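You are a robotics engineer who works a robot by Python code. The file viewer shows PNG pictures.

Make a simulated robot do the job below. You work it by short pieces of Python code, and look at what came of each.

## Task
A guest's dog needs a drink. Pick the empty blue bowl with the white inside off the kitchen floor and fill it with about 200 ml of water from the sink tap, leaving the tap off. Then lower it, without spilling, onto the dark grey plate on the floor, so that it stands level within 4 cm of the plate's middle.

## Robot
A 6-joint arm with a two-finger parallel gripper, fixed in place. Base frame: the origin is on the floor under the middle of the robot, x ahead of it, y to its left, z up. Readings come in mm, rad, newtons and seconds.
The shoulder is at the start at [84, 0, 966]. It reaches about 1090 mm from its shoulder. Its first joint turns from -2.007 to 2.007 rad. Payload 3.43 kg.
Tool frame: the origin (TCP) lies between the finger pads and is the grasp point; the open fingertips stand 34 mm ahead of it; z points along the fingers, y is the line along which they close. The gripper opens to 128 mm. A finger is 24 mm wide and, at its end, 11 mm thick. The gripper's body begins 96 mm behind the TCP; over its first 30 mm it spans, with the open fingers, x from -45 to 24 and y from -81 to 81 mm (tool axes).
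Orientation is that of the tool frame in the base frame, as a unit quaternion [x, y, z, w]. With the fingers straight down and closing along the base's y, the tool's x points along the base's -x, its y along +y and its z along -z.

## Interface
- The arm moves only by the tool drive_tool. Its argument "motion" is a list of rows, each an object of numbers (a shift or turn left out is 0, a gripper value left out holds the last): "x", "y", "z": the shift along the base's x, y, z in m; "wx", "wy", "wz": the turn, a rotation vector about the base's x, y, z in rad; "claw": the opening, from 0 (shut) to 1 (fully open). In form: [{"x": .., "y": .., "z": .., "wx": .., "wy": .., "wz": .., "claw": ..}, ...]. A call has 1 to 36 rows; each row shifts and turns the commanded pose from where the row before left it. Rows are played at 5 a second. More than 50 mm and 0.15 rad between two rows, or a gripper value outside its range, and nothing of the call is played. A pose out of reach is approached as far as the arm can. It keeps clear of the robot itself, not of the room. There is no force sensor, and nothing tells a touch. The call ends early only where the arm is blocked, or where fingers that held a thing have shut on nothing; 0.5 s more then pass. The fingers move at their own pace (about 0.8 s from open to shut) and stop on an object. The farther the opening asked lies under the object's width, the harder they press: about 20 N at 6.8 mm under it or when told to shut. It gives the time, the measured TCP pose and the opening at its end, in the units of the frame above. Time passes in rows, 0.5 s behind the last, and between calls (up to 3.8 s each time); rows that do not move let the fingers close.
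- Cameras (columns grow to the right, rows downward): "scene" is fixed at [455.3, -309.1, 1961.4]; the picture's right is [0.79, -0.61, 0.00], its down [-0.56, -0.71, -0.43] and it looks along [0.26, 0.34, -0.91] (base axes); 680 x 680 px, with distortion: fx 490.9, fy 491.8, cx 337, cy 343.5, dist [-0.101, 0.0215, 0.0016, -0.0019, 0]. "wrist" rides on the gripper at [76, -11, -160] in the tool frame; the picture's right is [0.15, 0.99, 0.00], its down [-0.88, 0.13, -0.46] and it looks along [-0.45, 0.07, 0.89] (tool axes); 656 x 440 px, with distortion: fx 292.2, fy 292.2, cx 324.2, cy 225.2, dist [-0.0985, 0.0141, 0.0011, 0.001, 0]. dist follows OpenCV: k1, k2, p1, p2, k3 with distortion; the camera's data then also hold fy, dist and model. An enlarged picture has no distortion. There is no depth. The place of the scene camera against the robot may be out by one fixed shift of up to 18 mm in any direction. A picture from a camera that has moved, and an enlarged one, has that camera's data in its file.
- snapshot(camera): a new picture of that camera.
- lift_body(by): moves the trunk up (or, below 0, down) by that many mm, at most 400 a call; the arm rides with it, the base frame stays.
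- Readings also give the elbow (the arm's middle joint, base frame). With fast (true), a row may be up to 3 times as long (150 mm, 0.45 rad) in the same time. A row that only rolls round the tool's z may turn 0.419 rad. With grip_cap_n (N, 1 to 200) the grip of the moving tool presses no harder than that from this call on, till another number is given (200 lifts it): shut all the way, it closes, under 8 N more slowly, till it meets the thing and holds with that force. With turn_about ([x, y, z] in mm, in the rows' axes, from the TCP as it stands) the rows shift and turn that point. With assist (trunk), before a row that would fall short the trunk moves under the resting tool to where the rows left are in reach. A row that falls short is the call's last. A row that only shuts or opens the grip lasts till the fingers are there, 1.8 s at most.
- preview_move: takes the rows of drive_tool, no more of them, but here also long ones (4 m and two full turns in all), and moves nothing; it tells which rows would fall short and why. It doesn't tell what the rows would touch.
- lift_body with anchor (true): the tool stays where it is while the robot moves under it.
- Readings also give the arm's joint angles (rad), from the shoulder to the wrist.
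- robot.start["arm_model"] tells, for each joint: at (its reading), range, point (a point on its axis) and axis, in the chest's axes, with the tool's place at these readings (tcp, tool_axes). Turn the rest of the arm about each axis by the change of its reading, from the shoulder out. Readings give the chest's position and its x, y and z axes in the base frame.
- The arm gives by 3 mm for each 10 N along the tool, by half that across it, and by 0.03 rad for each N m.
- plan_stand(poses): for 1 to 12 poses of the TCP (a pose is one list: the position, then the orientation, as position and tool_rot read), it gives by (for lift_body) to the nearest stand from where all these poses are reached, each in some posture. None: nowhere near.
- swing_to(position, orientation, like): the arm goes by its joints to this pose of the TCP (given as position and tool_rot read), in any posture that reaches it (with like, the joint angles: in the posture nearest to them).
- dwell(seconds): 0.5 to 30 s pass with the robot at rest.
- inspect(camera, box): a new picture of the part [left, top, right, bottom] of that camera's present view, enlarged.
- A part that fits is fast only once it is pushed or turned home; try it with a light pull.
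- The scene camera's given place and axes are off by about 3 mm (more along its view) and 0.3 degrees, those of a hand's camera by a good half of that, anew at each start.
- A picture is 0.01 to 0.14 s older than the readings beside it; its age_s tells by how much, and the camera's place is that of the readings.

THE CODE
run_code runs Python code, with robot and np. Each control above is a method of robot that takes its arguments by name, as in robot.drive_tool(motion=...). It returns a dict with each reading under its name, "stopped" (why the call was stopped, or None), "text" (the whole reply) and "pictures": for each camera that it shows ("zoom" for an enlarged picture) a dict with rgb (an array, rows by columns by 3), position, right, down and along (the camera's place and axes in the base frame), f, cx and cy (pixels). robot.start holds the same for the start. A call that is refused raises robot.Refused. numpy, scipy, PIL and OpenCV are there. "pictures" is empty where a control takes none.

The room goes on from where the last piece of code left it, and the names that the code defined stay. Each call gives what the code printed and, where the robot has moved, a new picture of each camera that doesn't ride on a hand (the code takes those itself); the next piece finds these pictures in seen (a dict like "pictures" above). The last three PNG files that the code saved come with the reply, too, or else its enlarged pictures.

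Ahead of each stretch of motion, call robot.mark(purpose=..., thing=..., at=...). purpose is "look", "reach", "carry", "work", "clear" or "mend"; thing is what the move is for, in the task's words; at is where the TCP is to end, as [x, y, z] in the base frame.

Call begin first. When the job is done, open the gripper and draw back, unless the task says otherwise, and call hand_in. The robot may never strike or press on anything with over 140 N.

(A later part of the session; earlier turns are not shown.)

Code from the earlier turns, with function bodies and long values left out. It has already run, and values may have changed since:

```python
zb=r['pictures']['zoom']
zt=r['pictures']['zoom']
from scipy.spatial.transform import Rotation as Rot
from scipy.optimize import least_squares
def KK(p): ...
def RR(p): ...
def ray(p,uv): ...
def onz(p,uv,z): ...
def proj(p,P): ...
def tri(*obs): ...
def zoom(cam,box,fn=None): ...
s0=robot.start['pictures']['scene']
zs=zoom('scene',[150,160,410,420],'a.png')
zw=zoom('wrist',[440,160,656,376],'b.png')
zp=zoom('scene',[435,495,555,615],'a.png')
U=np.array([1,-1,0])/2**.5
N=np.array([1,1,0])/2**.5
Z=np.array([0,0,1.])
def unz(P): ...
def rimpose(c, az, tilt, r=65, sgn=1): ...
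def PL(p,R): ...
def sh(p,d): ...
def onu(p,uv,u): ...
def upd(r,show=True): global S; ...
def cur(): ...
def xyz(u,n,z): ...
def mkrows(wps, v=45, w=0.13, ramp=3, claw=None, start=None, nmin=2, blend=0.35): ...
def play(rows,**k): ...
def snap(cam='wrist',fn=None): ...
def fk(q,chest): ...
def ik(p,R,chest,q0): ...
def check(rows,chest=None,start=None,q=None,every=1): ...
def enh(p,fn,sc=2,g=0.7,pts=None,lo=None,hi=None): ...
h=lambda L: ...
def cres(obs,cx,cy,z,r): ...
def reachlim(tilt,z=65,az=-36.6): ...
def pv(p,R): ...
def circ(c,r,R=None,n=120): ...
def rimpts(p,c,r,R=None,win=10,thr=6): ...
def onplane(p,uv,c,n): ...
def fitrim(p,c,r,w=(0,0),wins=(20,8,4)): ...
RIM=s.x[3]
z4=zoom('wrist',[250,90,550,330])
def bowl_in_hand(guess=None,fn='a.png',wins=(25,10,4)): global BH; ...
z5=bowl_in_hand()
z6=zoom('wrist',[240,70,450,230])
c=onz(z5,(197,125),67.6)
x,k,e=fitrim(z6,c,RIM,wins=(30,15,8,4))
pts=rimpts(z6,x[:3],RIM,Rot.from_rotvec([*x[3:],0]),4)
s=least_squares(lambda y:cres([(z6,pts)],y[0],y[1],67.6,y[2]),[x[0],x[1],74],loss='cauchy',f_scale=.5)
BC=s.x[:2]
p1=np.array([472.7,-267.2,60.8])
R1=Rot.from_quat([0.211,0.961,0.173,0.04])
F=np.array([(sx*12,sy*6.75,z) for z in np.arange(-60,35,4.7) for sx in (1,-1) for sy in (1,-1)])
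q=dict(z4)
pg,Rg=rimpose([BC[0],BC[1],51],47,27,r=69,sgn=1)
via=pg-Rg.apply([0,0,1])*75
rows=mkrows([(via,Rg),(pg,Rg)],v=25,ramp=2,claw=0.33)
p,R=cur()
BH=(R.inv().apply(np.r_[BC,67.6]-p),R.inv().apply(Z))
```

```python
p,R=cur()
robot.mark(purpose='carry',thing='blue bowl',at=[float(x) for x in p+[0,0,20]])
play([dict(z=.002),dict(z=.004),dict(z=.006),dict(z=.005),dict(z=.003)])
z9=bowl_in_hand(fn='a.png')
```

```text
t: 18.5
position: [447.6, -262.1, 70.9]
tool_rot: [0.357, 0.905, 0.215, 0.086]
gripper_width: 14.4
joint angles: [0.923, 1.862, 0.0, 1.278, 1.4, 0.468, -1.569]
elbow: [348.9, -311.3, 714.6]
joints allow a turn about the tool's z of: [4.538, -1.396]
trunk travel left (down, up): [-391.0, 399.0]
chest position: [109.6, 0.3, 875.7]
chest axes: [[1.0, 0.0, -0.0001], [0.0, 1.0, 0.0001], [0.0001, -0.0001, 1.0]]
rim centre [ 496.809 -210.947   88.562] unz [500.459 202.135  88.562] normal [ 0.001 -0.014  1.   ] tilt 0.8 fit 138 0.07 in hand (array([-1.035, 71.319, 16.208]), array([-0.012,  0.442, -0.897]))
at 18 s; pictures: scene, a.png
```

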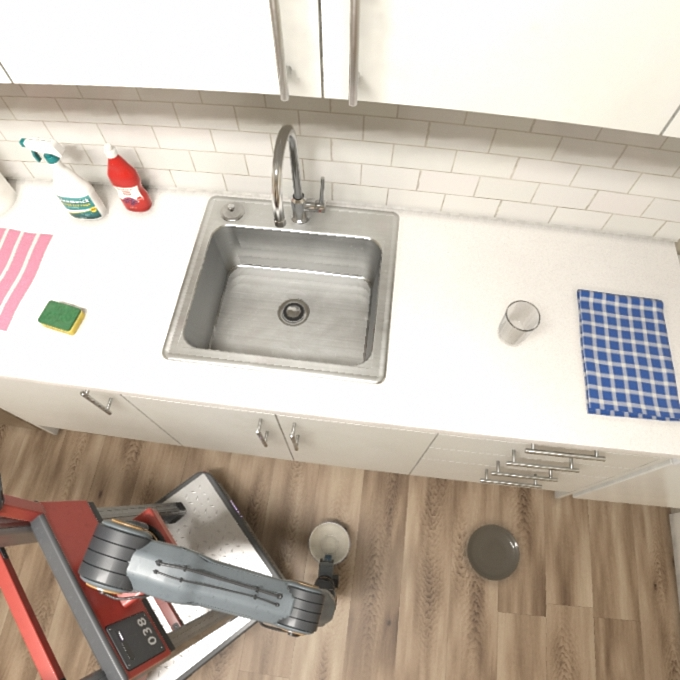

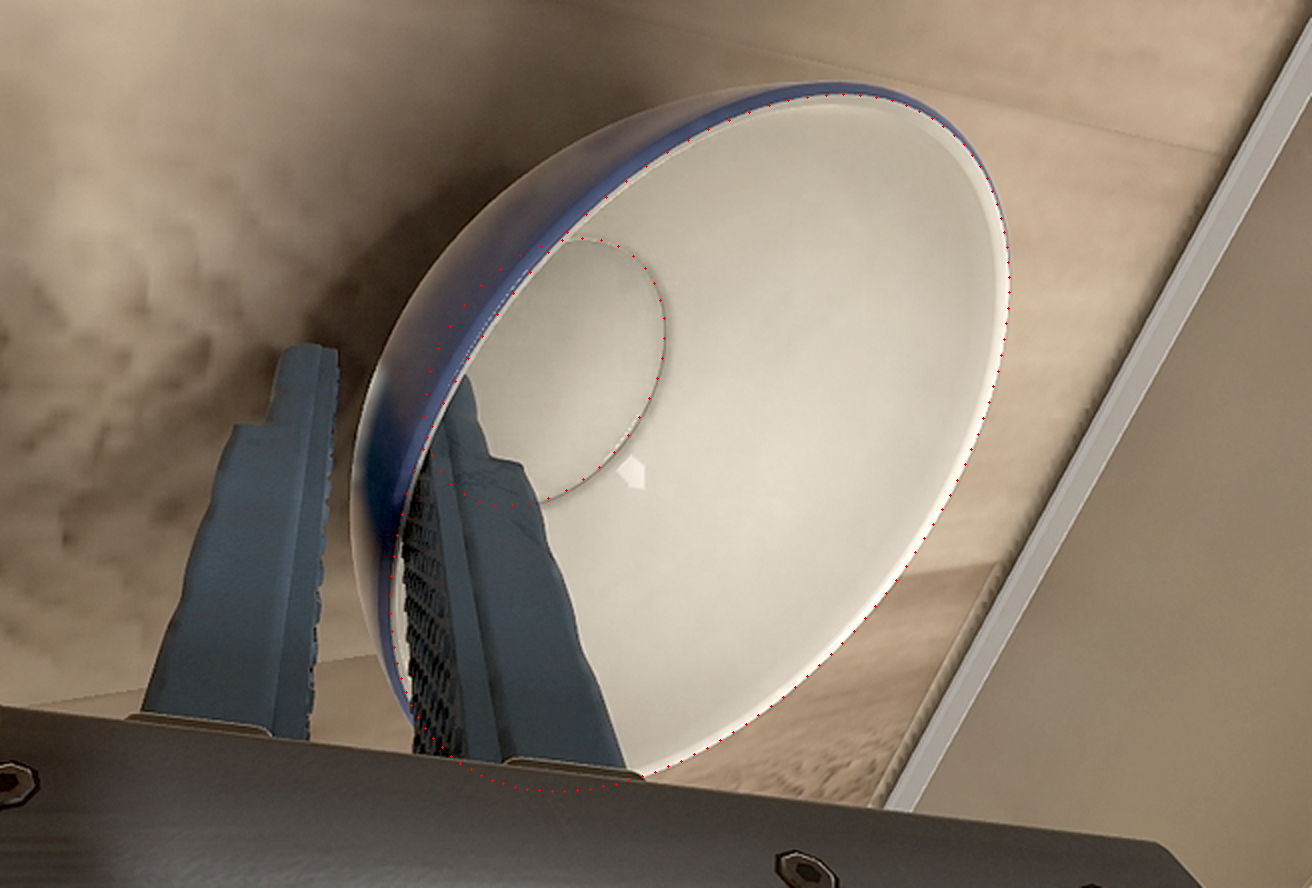

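```python
robot.mark(purpose='carry',thing='blue bowl',at=[447.6,-262.1,101])
upd(robot.lift_body(by=30))
z9=bowl_in_hand(fn='a.png')
def bowlpose(c,az):
    # tool pose that holds the bowl level with its rim centre at c; az: grip->centre direction
    nb=BH[1]/np.linalg.norm(BH[1]); d=np.array([0,1.,0]); d=d-nb*(d@nb); d/=np.linalg.norm(d)
    A=np.c_[d,np.cross(nb,d),nb]; a=np.radians(az); D=np.array([np.cos(a),np.sin(a),0]); B=np.c_[D,np.cross(Z,D),Z]
    R=Rot.from_matrix(B@A.T); return np.array(c,float)-R.apply(BH[0]),R
wps=[bowlpose(xyz(590,200,600),30),bowlpose(xyz(590,220,1090),20),bowlpose(xyz(450,480,1090),25)]
rows=mkrows(wps,v=46,ramp=3,blend=0.4); print(len(rows))
check(rows); print(robot.preview_move(motion=rows)['text'])
```

```text
t: 19.5
position: [448.5, -261.2, 100.8]
tool_rot: [0.357, 0.905, 0.215, 0.085]
gripper_width: 14.4
joint angles: [0.906, 1.866, 0.0, 1.26, 1.386, 0.469, -1.536]
elbow: [339.6, -307.0, 745.5]
trunk travel left (down, up): [-421.0, 369.0]
chest position: [101.5, -0.3, 907.3]
chest axes: [[1.0, 0.0, -0.0001], [0.0, 1.0, 0.0001], [0.0001, -0.0001, 1.0]]
rim centre [ 497.114 -210.169  118.142] unz [500.125 202.901 118.142] normal [ 0.003 -0.013  1.   ] tilt 0.8 fit 141 0.08 in hand (array([-0.683, 70.744, 16.218]), array([-0.012,  0.443, -0.897]))
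31
0 [503. 132. 108.] [ 0.9   1.85  1.28  1.41  0.47 -1.55] err0.0 m0.86 elb [462.  25. 752.] wr [506.  20. 332.]
1 [506. 132. 131.] [ 0.9   1.79  1.36  1.45  0.47 -1.59] err0.0 m0.91 elb [470.  24. 775.] wr [508.  20. 355.]
2 [511. 132. 168.] [ 0.9   1.7   1.47  1.52  0.46 -1.63] err0.0 m1.01 elb [481.  23. 813.] wr [510.  20. 392.]
3 [518. 132. 213.] [ 0.9   1.59  1.59  1.57  0.46 -1.66] err0.0 m0.98 elb [488.  23. 859.] wr [513.  20. 437.]
4 [524. 132. 258.] [ 0.9   1.48  1.7   1.6   0.46 -1.66] err0.0 m0.87 elb [491.  23. 904.] wr [516.  20. 482.]
5 [531. 132. 303.] [ 0.9   1.38  1.79  1.61  0.46 -1.64] err0.0 m0.77 elb [489.  24. 948.] wr [519.  21. 527.]
6 [537. 132. 347.] [ 0.9   1.27  1.87  1.6   0.46 -1.59] err0.0 m0.69 elb [483.  26. 992.] wr [522.  21. 572.]
7 [544. 132. 392.] [ 0.89  1.16  1.95  1.56  0.46 -1.52] err0.0 m0.62 elb [ 472.   28. 1036.] wr [526.  22. 617.]
8 [549. 132. 437.] [ 0.89  1.06  2.01  1.5   0.46 -1.42] err0.0 m0.56 elb [ 456.   31. 1078.] wr [528.  23. 662.]
9 [555. 133. 482.] [ 0.89  0.95  2.06  1.43  0.46 -1.3 ] err0.0 m0.50 elb [ 436.   34. 1118.] wr [530.  24. 707.]
10 [559. 133. 527.] [ 0.89  0.84  2.11  1.34  0.47 -1.16] err0.0 m0.46 elb [ 411.   38. 1156.] wr [531.  26. 752.]
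11 [562. 134. 572.] [ 0.88  0.73  2.14  1.23  0.48 -1.01] err0.0 m0.42 elb [ 382.   42. 1192.] wr [531.  28. 797.]
12 [565. 135. 617.] [ 0.88  0.63  2.17  1.11  0.51 -0.84] err0.0 m0.40 elb [ 351.   46. 1223.] wr [531.  29. 842.]
13 [566. 137. 662.] [ 0.87  0.52  2.18  0.98  0.54 -0.68] err0.0 m0.39 elb [ 317.   50. 1250.] wr [531.  31. 887.]
14 [567. 139. 707.] [ 0.87  0.43  2.18  0.87  0.6  -0.52] err0.0 m0.38 elb [ 282.   54. 1273.] wr [530.  34. 932.]
15 [567. 140. 753.] [ 0.86  0.33  2.17  0.77  0.66 -0.38] err0.0 m0.39 elb [ 247.   58. 1291.] wr [529.  36. 978.]
16 [566. 143. 798.] [ 0.86  0.24  2.16  0.69  0.72 -0.26] err0.0 m0.41 elb [ 213.   61. 1305.] wr [ 526.   39. 1023.]
17 [565. 145. 843.] [ 0.85  0.17  2.13  0.63  0.8  -0.14] err0.0 m0.44 elb [ 182.   64. 1315.] wr [ 523.   42. 1068.]
18 [564. 147. 888.] [ 0.84  0.1   2.09  0.57  0.88 -0.04] err0.0 m0.41 elb [ 154.   67. 1321.] wr [ 520.   45. 1113.]
19 [563. 149. 934.] [0.84 0.04 2.03 0.53 0.96 0.05] err0.0 m0.36 elb [ 131.   68. 1325.] wr [ 518.   48. 1159.]
20 [561. 153. 978.] [ 0.83 -0.    1.97  0.49  1.05  0.14] err0.0 m0.31 elb [ 112.   70. 1327.] wr [ 515.   52. 1203.]
21 [ 556.  162. 1014.] [ 0.81 -0.04  1.92  0.47  1.11  0.22] err0.0 m0.27 elb [  96.   71. 1329.] wr [ 508.   62. 1239.]
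22 [ 548.  179. 1042.] [ 0.77 -0.08  1.89  0.45  1.14  0.31] err0.0 m0.24 elb [  81.   72. 1329.] wr [ 498.   80. 1267.]
23 [ 535.  203. 1061.] [ 0.71 -0.11  1.88  0.43  1.16  0.37] err0.0 m0.21 elb [  68.   71. 1329.] wr [ 486.  103. 1286.]
24 [ 518.  235. 1071.] [ 0.63 -0.14  1.88  0.41  1.16  0.45] err0.0 m0.18 elb [  56.   69. 1329.] wr [ 471.  134. 1296.]
25 [ 498.  273. 1073.] [ 0.53 -0.16  1.9   0.39  1.13  0.54] err0.0 m0.15 elb [  46.   65. 1329.] wr [ 452.  172. 1298.]
26 [ 477.  314. 1073.] [ 0.41 -0.18  1.92  0.36  1.1   0.64] err0.0 m0.14 elb [  41.   59. 1328.] wr [ 433.  212. 1298.]
27 [ 456.  354. 1073.] [ 0.3  -0.18  1.92  0.33  1.06  0.75] err0.0 m0.13 elb [  41.   55. 1328.] wr [ 413.  251. 1298.]
28 [ 439.  387. 1073.] [ 0.21 -0.17  1.91  0.3   1.04  0.84] err0.0 m0.14 elb [  45.   54. 1328.] wr [ 397.  284. 1298.]
29 [ 429.  407. 1073.] [ 0.15 -0.17  1.91  0.28  1.02  0.89] err0.0 m0.15 elb [  49.   54. 1328.] wr [ 387.  304. 1298.]
30 [ 425.  414. 1073.] [ 0.13 -0.16  1.9   0.27  1.02  0.91] err0.0 m0.15 elb [  50.   55. 1328.] wr [ 384.  311. 1298.]
every row is in reach
at 19 s; pictures: scene, a.png
```

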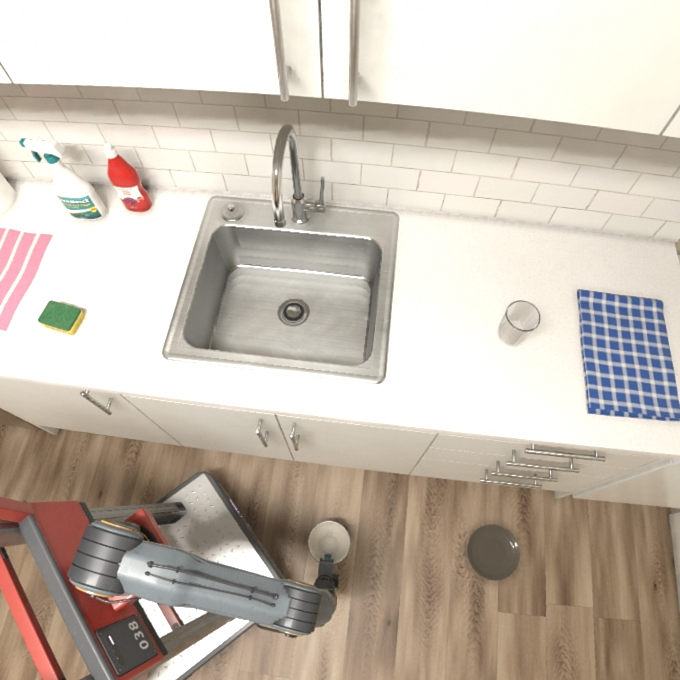

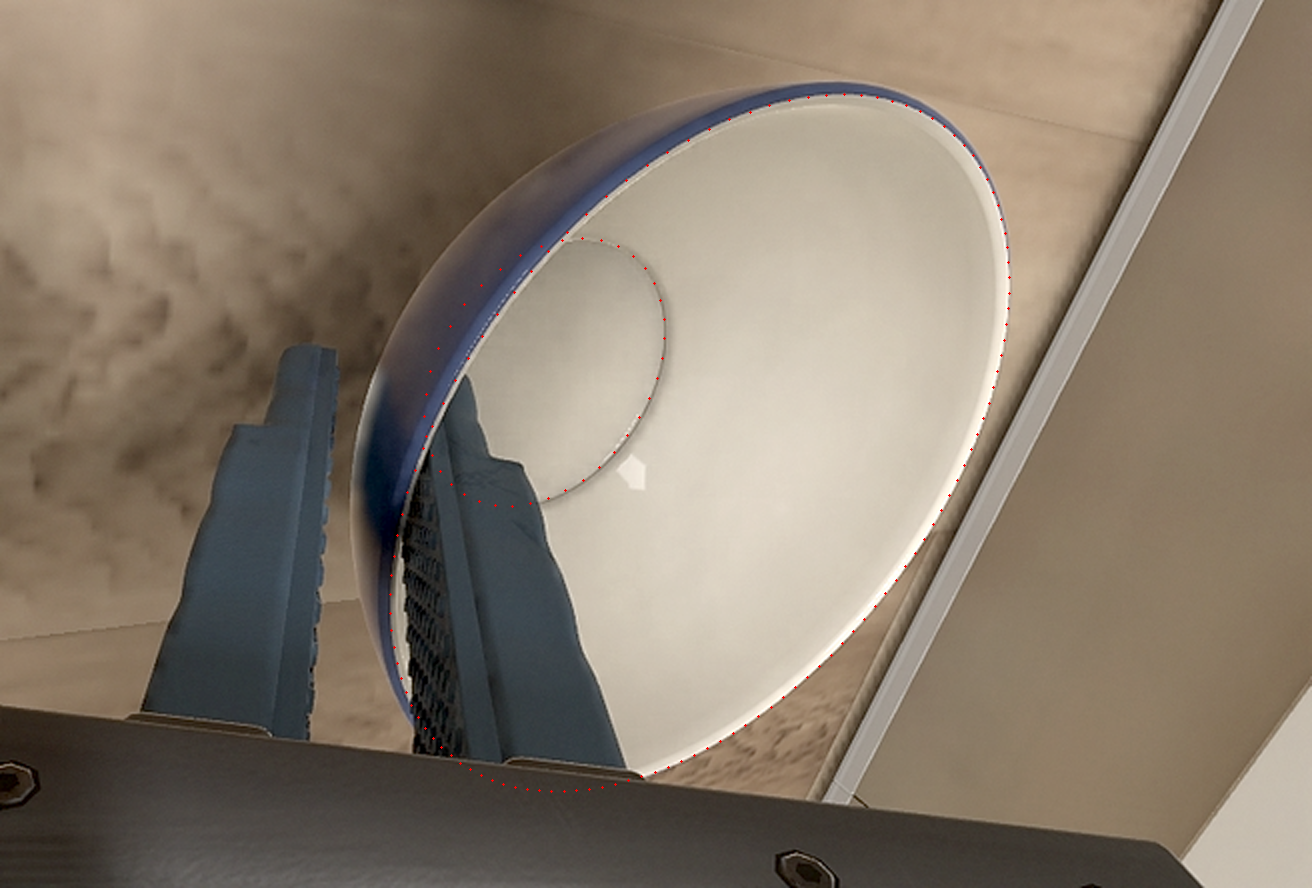

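```python
wps=[bowlpose(xyz(580,205,600),35),bowlpose(xyz(580,220,1080),28),bowlpose(xyz(430,510,1080),28)]
rows=mkrows(wps,v=44,ramp=3,blend=0.4); print(len(rows))
t=robot.preview_move(motion=rows)['text']; print(t); assert t.startswith('every')
robot.mark(purpose='carry',thing='blue bowl',at=[float(x) for x in wps[-1][0]])
play(rows)
z10=bowl_in_hand(fn=None)
w4=snap('wrist'); enh(w4,'a.png',g=1)
```

```text
33
every row is in reach
t: 26.6
position: [602.3, 24.0, 1065.5]
tool_rot: [0.502, 0.834, 0.194, 0.121]
gripper_width: 14.4
joint angles: [0.066, -0.141, 0.0, 1.899, 0.274, 0.997, 0.915]
elbow: [85.4, 2.3, 1325.5]
joints allow a turn about the tool's z of: [2.094, -3.84]
trunk travel left (down, up): [-421.0, 369.0]
chest position: [101.5, -0.2, 907.2]
chest axes: [[1.0, 0.0, -0.0001], [0.0, 1.0, 0.0], [0.0001, 0.0, 1.0]]
rim centre [ 666.297   56.485 1081.987] unz [ 431.202  511.084 1081.987] normal [-0.001 -0.003  1.   ] tilt 0.2 fit 140 0.01 in hand (array([-1.248, 71.594, 17.189]), array([-0.01 ,  0.443, -0.896]))
at 27 s; pictures: scene, a.png
```

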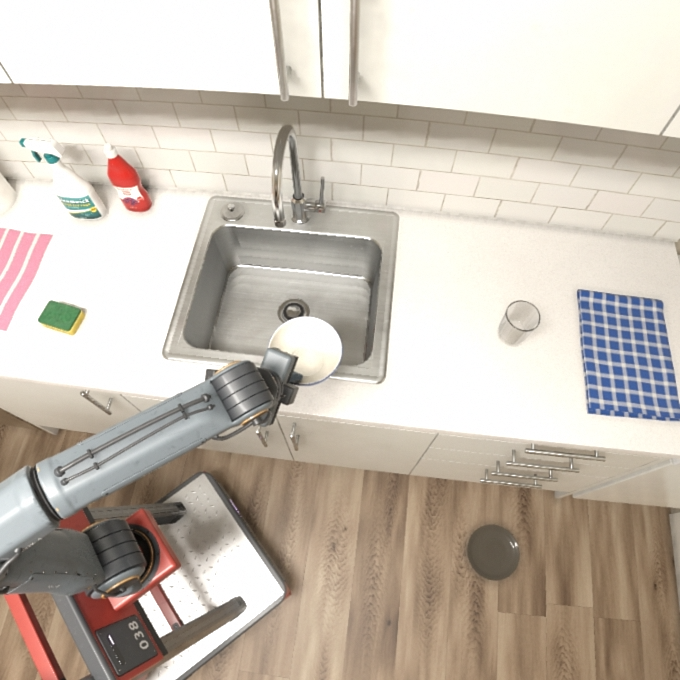

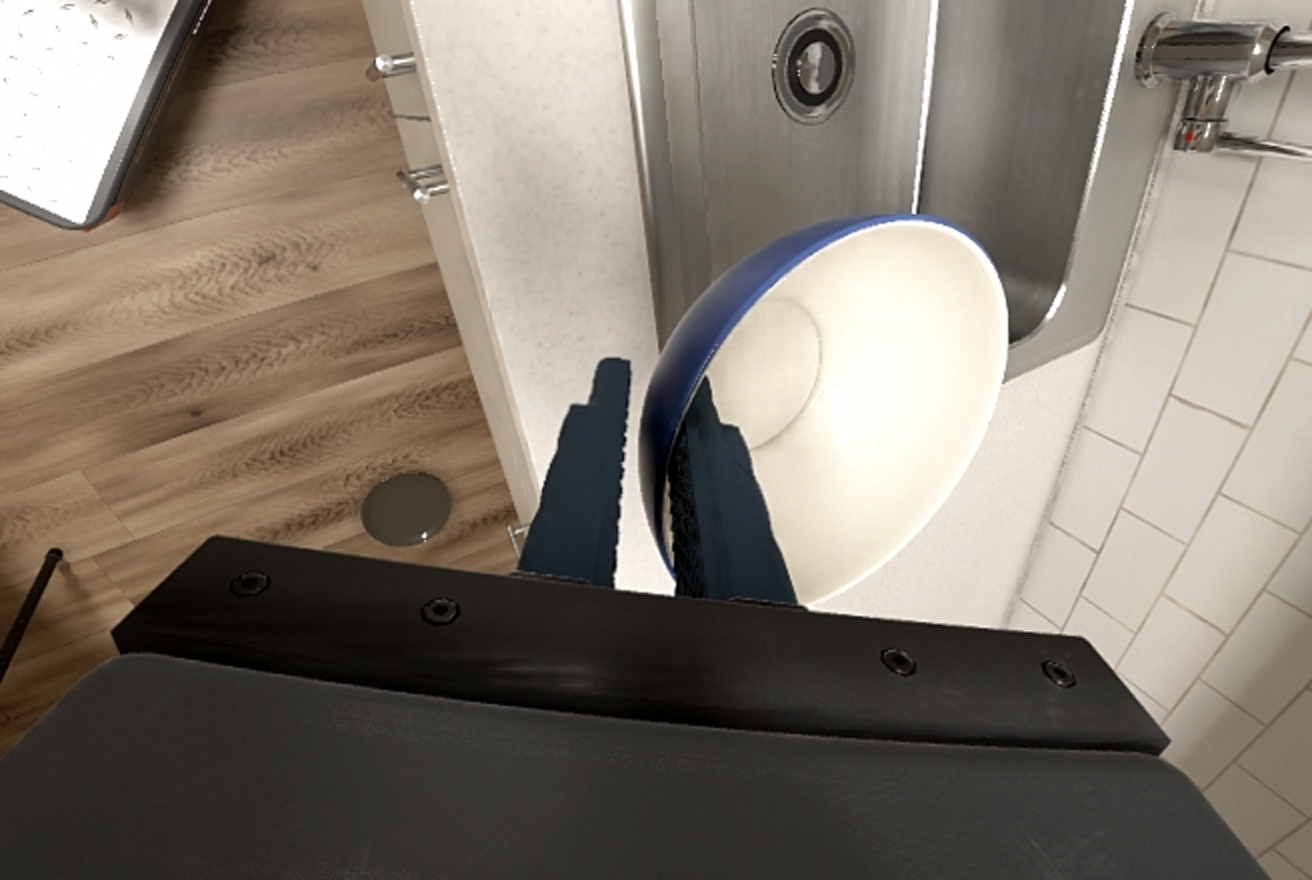

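```python
sb1=zoom('scene',[245,285,360,400]); 
wd=zoom('wrist',[350,0,460,74]); wt=zoom('wrist',[536,0,656,84]); wp=zoom('wrist',[148,217,258,291])
cb1=np.array([666.3,56.5,1082.0])
enh(sb1,'a.png',sc=1.5,g=1.5,pts=circ(cb1,RIM))
enh(wd,'b.png',g=1);enh(wt,'c.png',g=1)
```

```text
at 27 s; pictures: a.png, b.png, c.png
```

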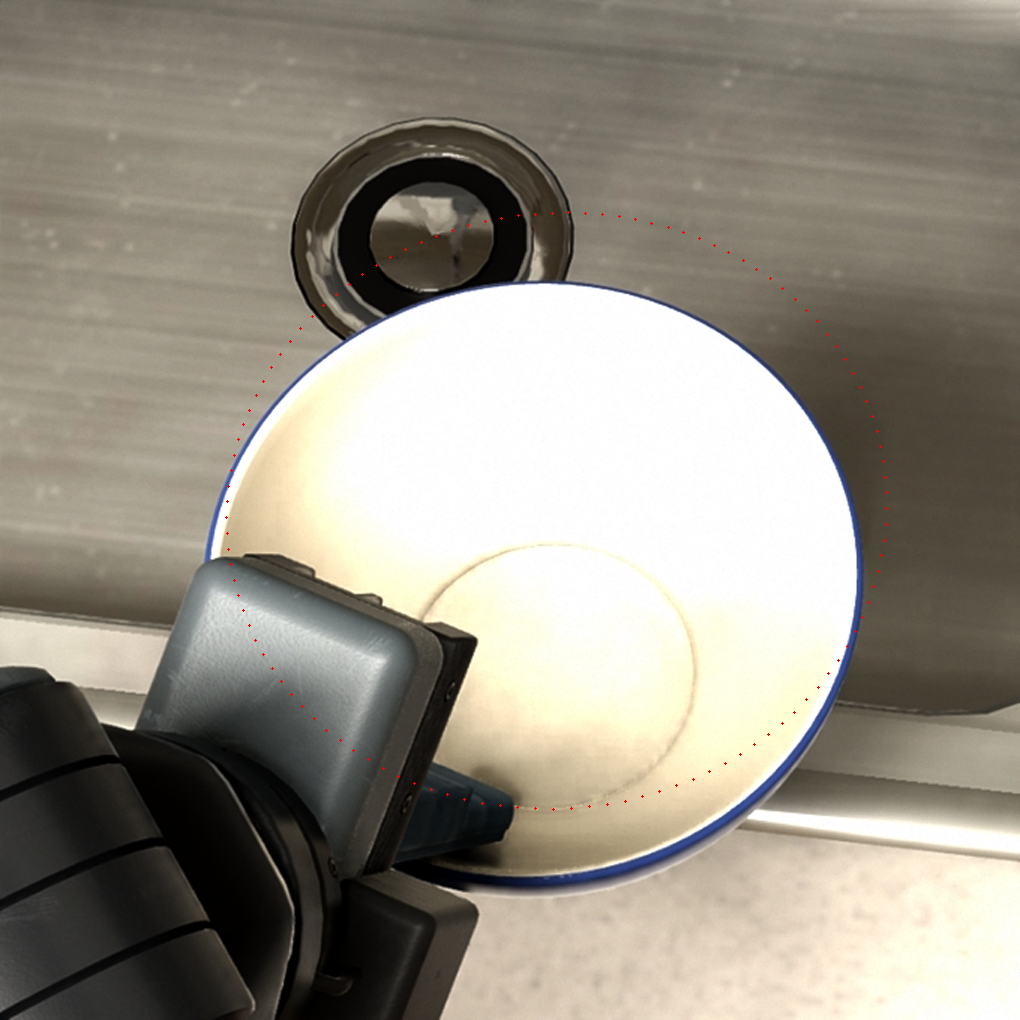

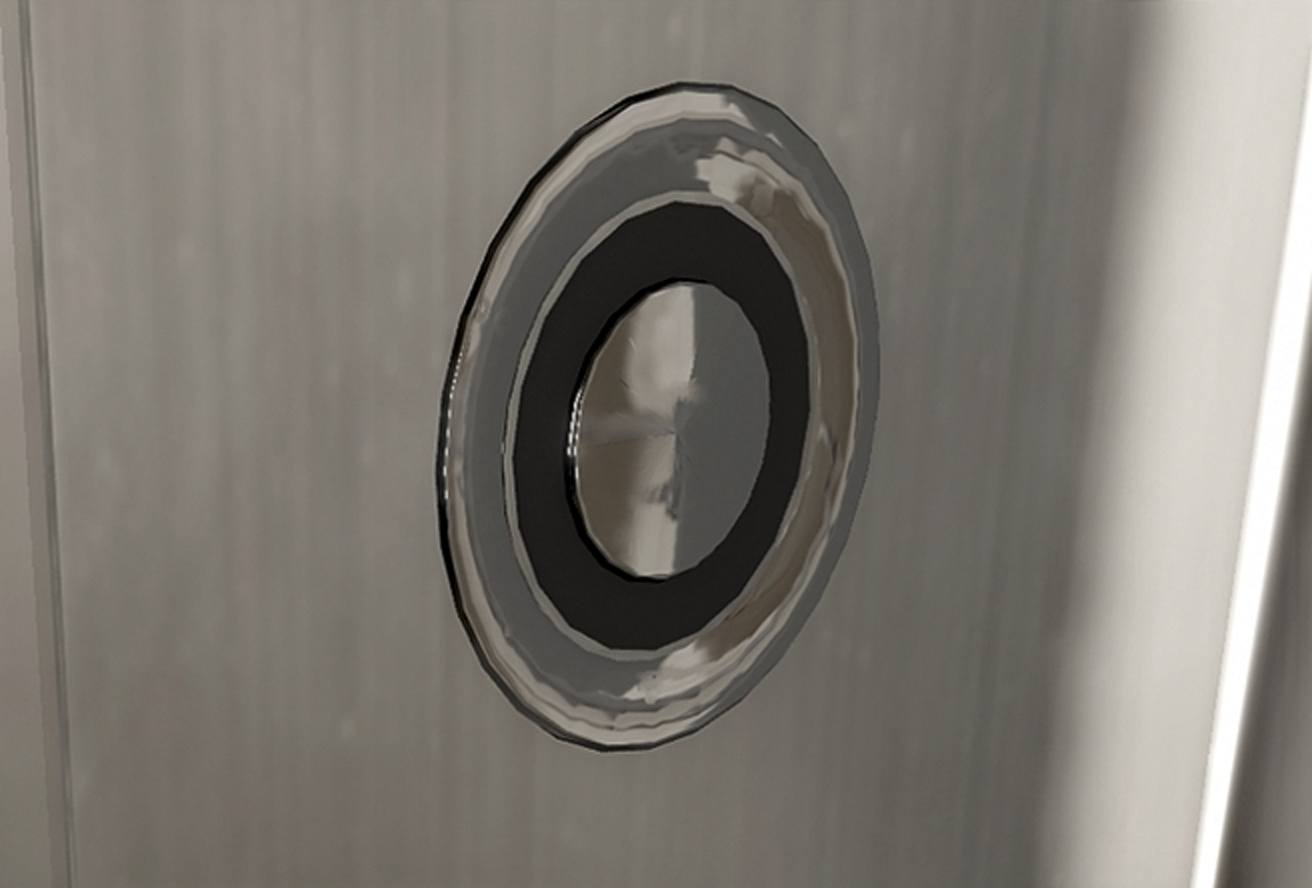

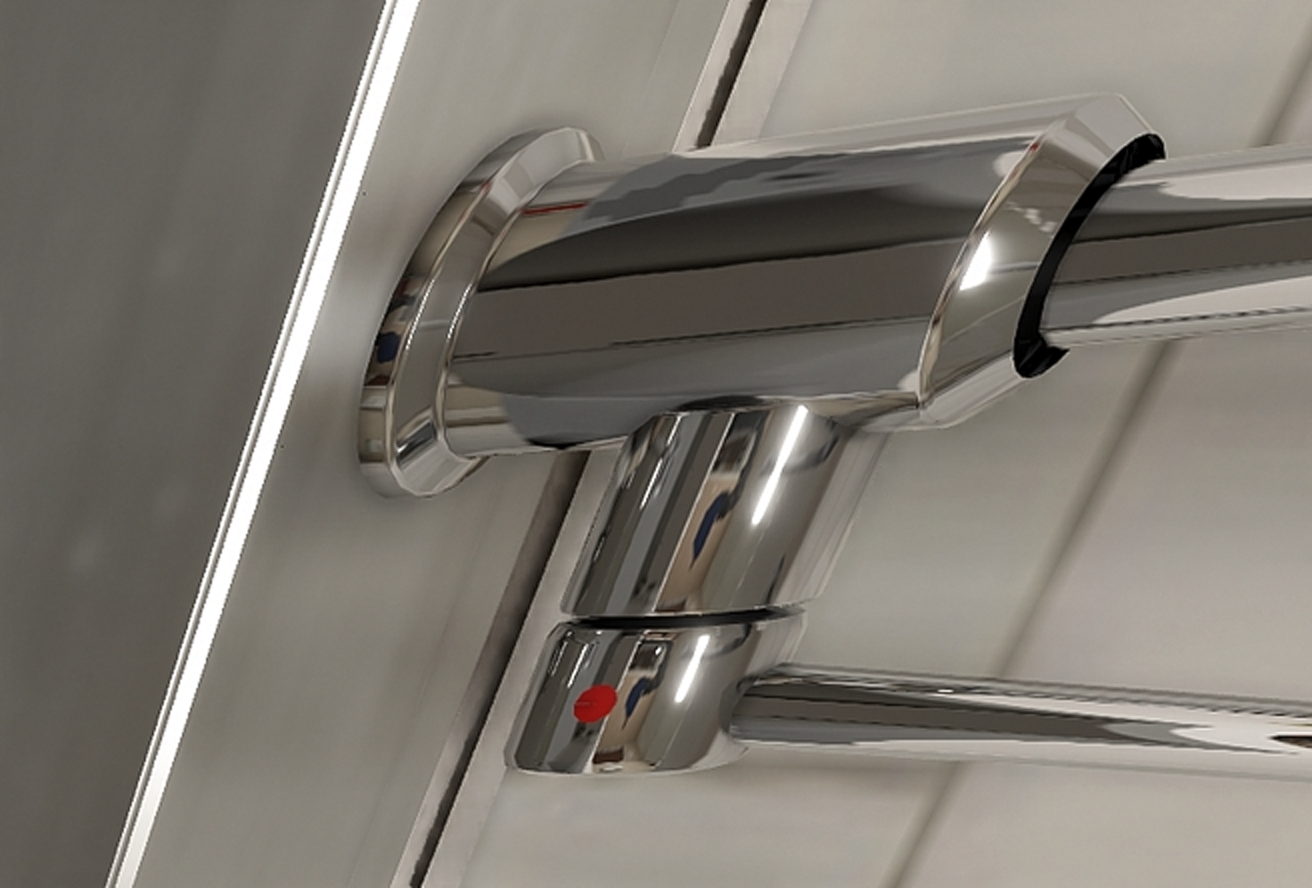

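```python
def cal(p,c=None):
    c=CAL if c is None else c
    q=dict(p); R=Rot.from_rotvec(c[3:]); q['position']=np.array(p['position'])+c[:3]
    for k in ('right','down','along'): q[k]=R.apply(p[k])
    return q
c0=np.array([6,18,0,0,0,0.])
x,k,e=fitrim(cal(sb1,c0),cb1,RIM,wins=(20,8,4)); print(x,k,e)
ptsA=rimpts(cal(sb1,c0),x[:3],RIM,Rot.from_rotvec([*x[3:],0]),3)[::4]
x,k,e=fitrim(zb,[494,-214.6,67.6],RIM,wins=(6,4)); print(x,k,e)
ptsB=rimpts(zb,x[:3],RIM,Rot.from_rotvec([*x[3:],0]),3)[::6]
ties=[((sb1,(432.5/1.5,237/1.5)),(wd,h([(674,430)])[0])),((zt,(436,496)),(wt,h([(595,704)])[0])),((zs,(216,127)),(zw,(483,386)))]
def f(c):
    r=list(np.array(cres([(cal(sb1,c),ptsA)],*cb1,RIM))/2.5)+list(np.array(cres([(cal(zb,c),ptsB)],502.3,-202.3,67.7,RIM))/4)
    for (a,ua),b in ties:
        o1,v1=ray(cal(a,c),ua);o2,v2=ray(*b);n=np.cross(v1,v2); r.append((o1-o2)@n/np.linalg.norm(n)/3)
    return np.r_[r,c[:3]/12,c[3:]/0.004]
s=least_squares(f,c0,x_scale=[1,1,1,.001,.001,.001],loss='soft_l1'); CAL=s.x; print(CAL,s.fun[-9:])
for (a,ua),b in ties:
    X,e=tri((cal(a),ua),b); print(unz(X),e)
X,e=tri((cal(zt),(335,424)),(wt,h([(1092,255)])[0])); print('collar',unz(X),e); col=X
for n,uv in dict(out=(251,556),top=(282,95)).items(): print(n,unz(onu(cal(zt),uv,col@U)))
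for n,uv in dict(hub=(440,478),root=(444,460),tip=(449,337)).items(): print(n,unz(onplane(cal(zt),uv,col,N)))
for n,uv in dict(root=(750,705),up=(1300,740),base=(470,312)).items(): print(n,unz(onplane(wt,h([uv])[0],col,N)))
print('plate',onz(cal(zp),(322.5,316),20), tri((cal(zp),(322.5,316)),(w4,(203,254.3))))
for z in (910,920):
  print([unz(onz(cal(s0),uv,z)).round() for uv in [(0,376),(280,412),(440,431),(680,456)]])
  print([unz(onz(cal(zs),uv,z)).round() for uv in [(135,495),(525,538),(604,260),(560,208),(215,177),(160,215)]])
  print([unz(onz(w4,uv,z)).round() for uv in h([(396,0),(490,300),(690,0),(712,270),(1128,20),(1066,270)])])
```

```text
[ 662.775   72.996 1059.587    0.006   -0.011] 147 0.017384709665165587
[ 495.176 -212.064   43.902    0.046    0.072] 180 0.003936538119134525
[12.195 -2.082 16.2    0.006  0.002 -0.001] [ 0.199  0.046  0.082  1.016 -0.173  1.35   1.561  0.606 -0.301]
[334.457 780.741 736.392] [0.3, 0.3]
[393.723 968.627 960.786] [0.1, 0.1]
[138.915 990.464 924.3  ] [0.1, 0.1]
collar [335.203 985.322 993.403] [0.7, 0.7]
out [ 335.203  793.144 1114.069]
top [ 335.203  955.952 1238.411]
hub [393.625 985.322 956.599]
root [396.458 985.322 971.909]
tip [ 402.397  985.322 1066.903]
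root [395.96  985.322 976.418]
up [ 400.016  985.322 1045.095]
base [333.596 985.322 910.922]
plate [ 960.269 -618.548   20.   ] (array([ 965.459, -623.402,   -7.654]), [1.8, 1.8])
[array([-325.,  428.,  910.]), array([376., 427., 910.]), array([738., 426., 910.]), array([1294.,  426.,  910.])]
[array([153., 559., 910.]), array([522., 559., 910.]), array([569., 877., 910.]), array([517., 938., 910.]), array([147., 935., 910.]), array([100., 879., 910.])]
[array([276., 425., 910.]), array([406., 431., 910.]), array([289., 557., 910.]), array([423., 559., 910.]), array([312., 936., 910.]), array([507., 929., 910.])]
[array([-317.,  425.,  920.]), array([377., 424., 920.]), array([736., 423., 920.]), array([1287.,  423.,  920.])]
[array([157., 555., 920.]), array([522., 555., 920.]), array([568., 870., 920.]), array([517., 930., 920.]), array([151., 927., 920.]), array([105., 872., 920.])]
[array([277., 424., 920.]), array([403., 429., 920.]), array([290., 552., 920.]), array([419., 553., 920.]), array([312., 917., 920.]), array([500., 911., 920.])]
at 27 s; pictures: none, as the robot has not moved
```

```python
tube=[(335,424),(322,320),(312,220),(305,160),(282,95),(258,140),(240,230),(232,320),(235,420),(243,500),(250,545)]
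def spout(x):
    ph,r,zc=x; d=-N*np.cos(ph)+U*np.sin(ph); b=np.r_[col[:2],0]
    t=np.linspace(0,np.pi,600)
    return np.r_[b+np.linspace(990,zc,400)[:,None]*Z, b+Z*zc+(r-r*np.cos(t))[:,None]*d+(r*np.sin(t))[:,None]*Z, b+2*r*d+np.linspace(zc,zc-90,300)[:,None]*Z]
def f(x):
    uv=proj(cal(zt),spout(x)); return [np.linalg.norm(uv-t,axis=1).min() for t in tube]
s=least_squares(f,[0,96,1160],x_scale=[.01,1,1],diff_step=1e-3); print(s.x,s.fun)
for ph in (-.2,-.1,-.05,0,.05,.1,.2):
    s=least_squares(lambda x:f([ph,*x]),[96,1160],diff_step=1e-3); print(ph,s.x,np.linalg.norm(s.fun))
wps=[bowlpose(xyz(370,690,1040),8),bowlpose(xyz(350,735,940),-3)]
rows=mkrows(wps,v=35,ramp=2.5,blend=0.5); check(rows,every=2)
t=robot.preview_move(motion=rows)['text']; print(t); assert t.startswith('every')
robot.mark(purpose='carry',thing='blue bowl',at=[float(x) for x in wps[-1][0]])
play(rows)
z10=bowl_in_hand(fn=None)
w5=snap('wrist'); enh(w5,'a.png',g=1)
sb2=zoom('scene',[200,230,380,410],'b.png')
```

```text
[   0.007   96.794 1168.052] [1.075 0.488 0.664 0.468 1.431 2.54  0.477 1.095 1.171 0.465 1.057]
-0.2 [  65.424 1160.144] 69.68137067642937
-0.1 [  74.822 1167.999] 31.828921801846704
-0.05 [  79.885 1173.063] 12.393072583497595
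0 [  94.116 1168.942] 4.597283092863232
0.05 [ 117.45 1160.66] 9.25187128026452
0.1 [ 169.951 1139.905] 15.271266999989798
0.2 [ 535.91  1023.605] 25.838253374340624
0 [ 406.  449. 1064.] [ 0.05 -0.14  1.9   0.26  0.98  0.95] err0.0 m0.18 elb [  60.   61. 1329.] wr [ 371.  343. 1289.]
2 [ 385.  498. 1053.] [-0.1  -0.09  1.88  0.15  0.91  1.22] err0.0 m0.22 elb [  73.   73. 1329.] wr [ 339.  397. 1278.]
4 [ 358.  560. 1040.] [-0.26 -0.01  1.83 -0.    0.86  1.56] err0.0 m0.31 elb [  91.  104. 1328.] wr [ 301.  464. 1265.]
6 [ 332.  618. 1020.] [-0.39  0.1   1.75 -0.15  0.85  1.87] err0.0 m0.41 elb [ 104.  147. 1321.] wr [ 265.  529. 1245.]
8 [311. 659. 976.] [-0.47  0.2   1.73 -0.27  0.81  2.15] err0.0 m0.52 elb [ 110.  191. 1310.] wr [ 235.  579. 1201.]
10 [297. 685. 930.] [-0.53  0.29  1.72 -0.36  0.77  2.36] err0.0 m0.61 elb [ 113.  228. 1297.] wr [ 214.  612. 1155.]
11 [296. 688. 924.] [-0.53  0.31  1.72 -0.37  0.77  2.38] err0.0 m0.62 elb [ 113.  232. 1295.] wr [ 211.  616. 1149.]
every row is in reach
t: 29.4
position: [694.3, 275.1, 921.9]
tool_rot: [0.706, 0.669, 0.156, 0.171]
gripper_width: 14.4
joint angles: [-0.532, 0.302, 0.0, 1.724, -0.38, 0.761, 2.389]
elbow: [245.0, 84.0, 1297.3]
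joints allow a turn about the tool's z of: [0.524, -5.411]
trunk travel left (down, up): [-421.0, 369.0]
chest position: [101.6, -0.1, 907.2]
chest axes: [[1.0, 0.0, -0.0002], [0.0, 1.0, -0.0001], [0.0002, 0.0001, 1.0]]
rim centre [766.583 271.802 941.246] unz [349.863 734.249 941.246] normal [-0.004 -0.003  1.   ] tilt 0.3 fit 136 0.08 in hand (array([ 0.576, 73.316, 15.31 ]), array([-0.012,  0.447, -0.895]))
at 29 s; pictures: scene, a.png, b.png
```

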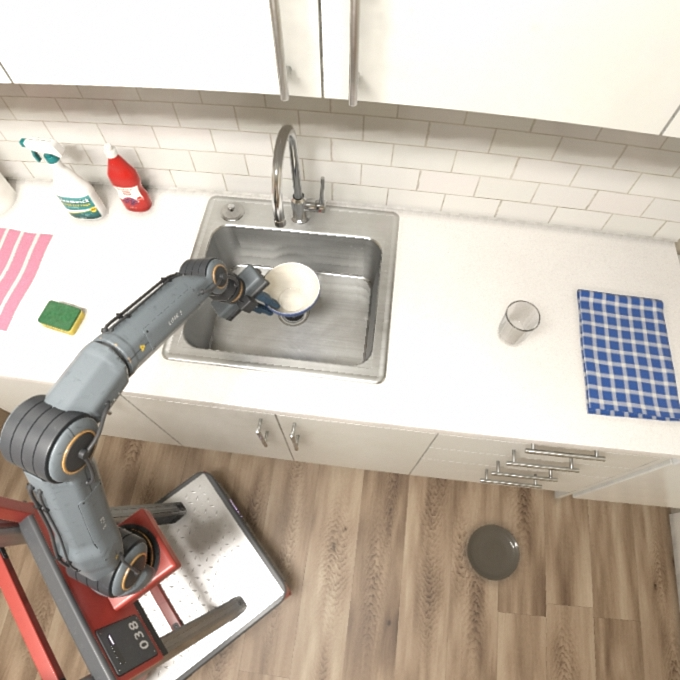

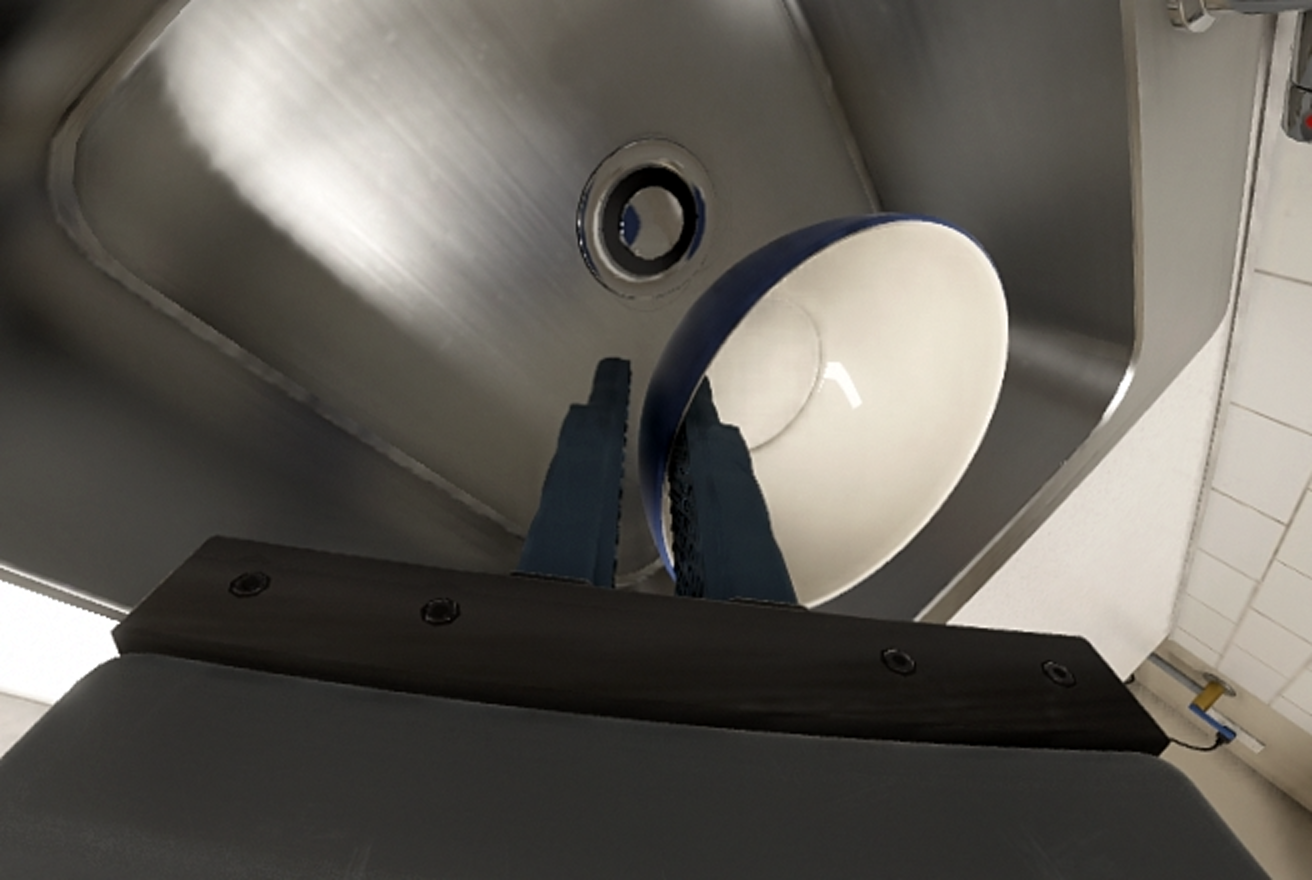

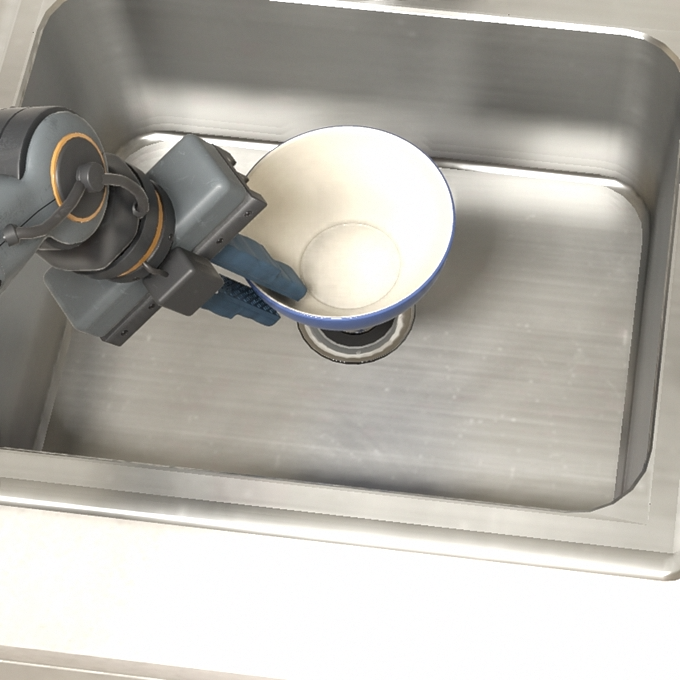

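```python
wd2=zoom('wrist',[265,65,385,155]); enh(wd2,'a.png')
X,e=tri((w5,h([(654,222)])[0]),(wd,h([(674,430)])[0])); print(unz(X),e)
X,e=tri((w5,h([(654,222)])[0]),(cal(sb1),(432.5/1.5,237/1.5))); print(unz(X),e)
X,e=tri((w5,h([(1310,122)])[0]),(wt,h([(595,704)])[0])); print('red dot',unz(X),e)
print(fitrim(cal(sb2),[766.6,271.8,941.2],RIM,wins=(8,4)))
```

```text
[334.08  776.758 741.563] [0.1, 0.1]
[335.178 777.8   740.19 ] [0.6, 0.6]
red dot [393.088 964.04  962.107] [0.6, 0.6]
(array([770.298, 277.014, 934.238,   0.001,  -0.027]), 152, np.float64(0.03814461595313645))
at 29 s; pictures: a.png
```

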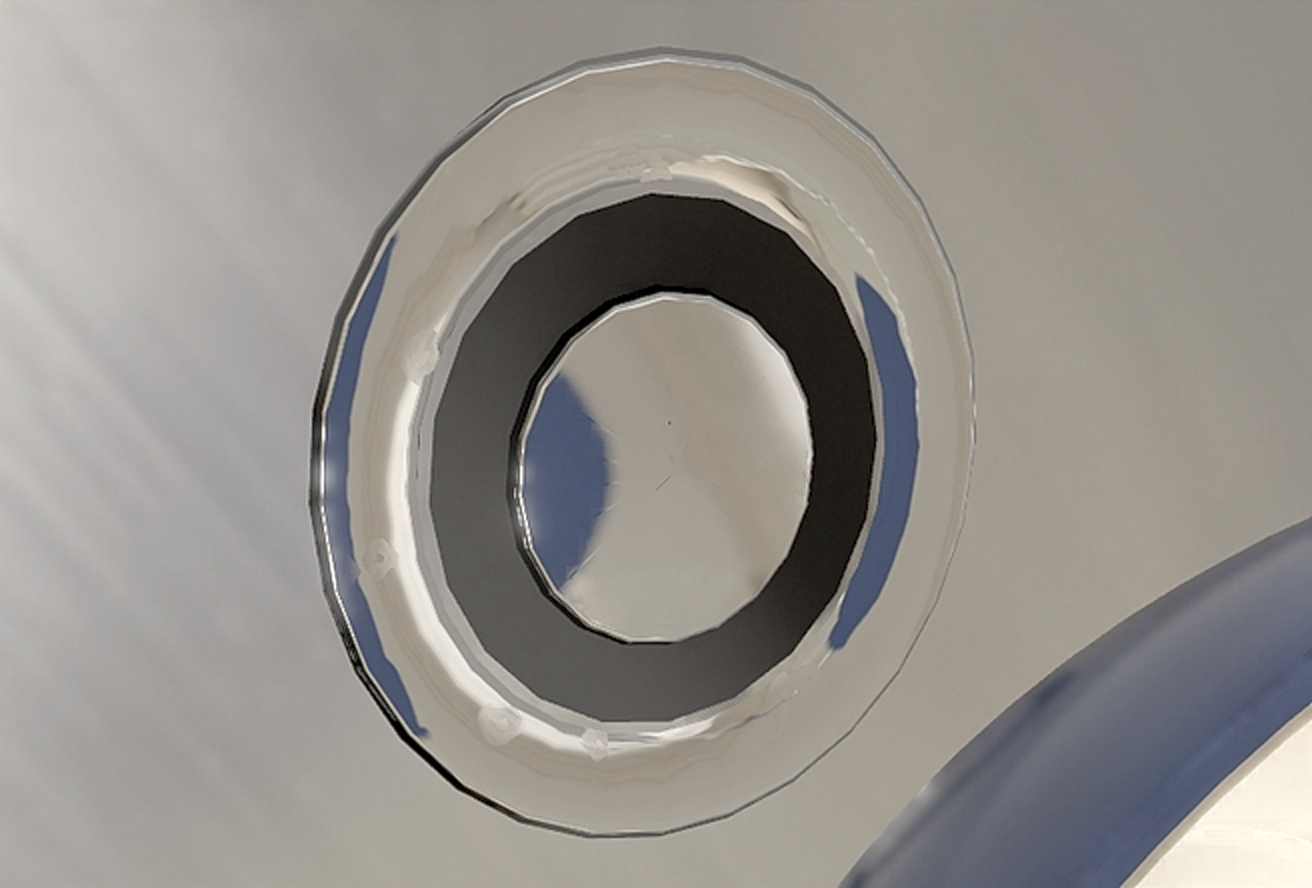

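```python
BH=(np.array([-0.5,71.8,16.2]),np.array([-0.012,0.443,-0.896]))
wps=[bowlpose(xyz(336,779,850),-3),bowlpose(xyz(336,780,806),-3)]
rows=mkrows(wps,v=24,ramp=4,blend=0.6); check(rows,every=3)
robot.mark(purpose='carry',thing='blue bowl',at=[float(x) for x in wps[-1][0]])
play(rows); print(wps[-1][0],wps[-1][1].as_quat())
z11=bowl_in_hand(fn='a.png',wins=(10,6,4))
sb3=zoom('scene',[200,230,380,410],'b.png')
```

```text
0 [296. 687. 920.] [-0.53  0.3   1.73 -0.39  0.75  2.4 ] err0.0 m0.61 elb [ 113.  231. 1296.] wr [ 211.  613. 1144.]
3 [291. 704. 885.] [-0.55  0.37  1.72 -0.42  0.71  2.45] err0.0 m0.55 elb [ 116.  257. 1284.] wr [ 205.  631. 1110.]
6 [283. 729. 830.] [-0.57  0.48  1.7  -0.47  0.64  2.53] err0.0 m0.47 elb [ 121.  297. 1261.] wr [ 198.  657. 1055.]
9 [282. 733. 791.] [-0.58  0.53  1.71 -0.52  0.58  2.59] err0.0 m0.41 elb [ 124.  316. 1248.] wr [ 198.  661. 1016.]
10 [282. 733. 789.] [-0.58  0.54  1.72 -0.52  0.58  2.6 ] err0.0 m0.41 elb [ 124.  317. 1247.] wr [ 198.  661. 1014.]
t: 32.1
position: [718.8, 319.7, 790.4]
tool_rot: [0.708, 0.669, 0.151, 0.169]
gripper_width: 14.4
joint angles: [-0.576, 0.539, 0.0, 1.703, -0.51, 0.59, 2.585]
elbow: [311.2, 136.6, 1243.6]
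joints allow a turn about the tool's z of: [0.349, -5.585]
trunk travel left (down, up): [-421.0, 369.0]
chest position: [101.5, -0.1, 907.3]
chest axes: [[1.0, 0.0, -0.0001], [0.0, 1.0, -0.0001], [0.0001, 0.0001, 1.0]]
[717.727 318.415 788.695] [0.707 0.669 0.152 0.17 ]
rim centre [790.157 316.111 808.61 ] unz [335.201 782.25  808.61 ] normal [0.003 0.001 1.   ] tilt 0.2 fit 135 0.09 in hand (array([ 0.436, 72.15 , 15.18 ]), array([-0.011,  0.444, -0.896]))
at 32 s; pictures: scene, a.png, b.png
```

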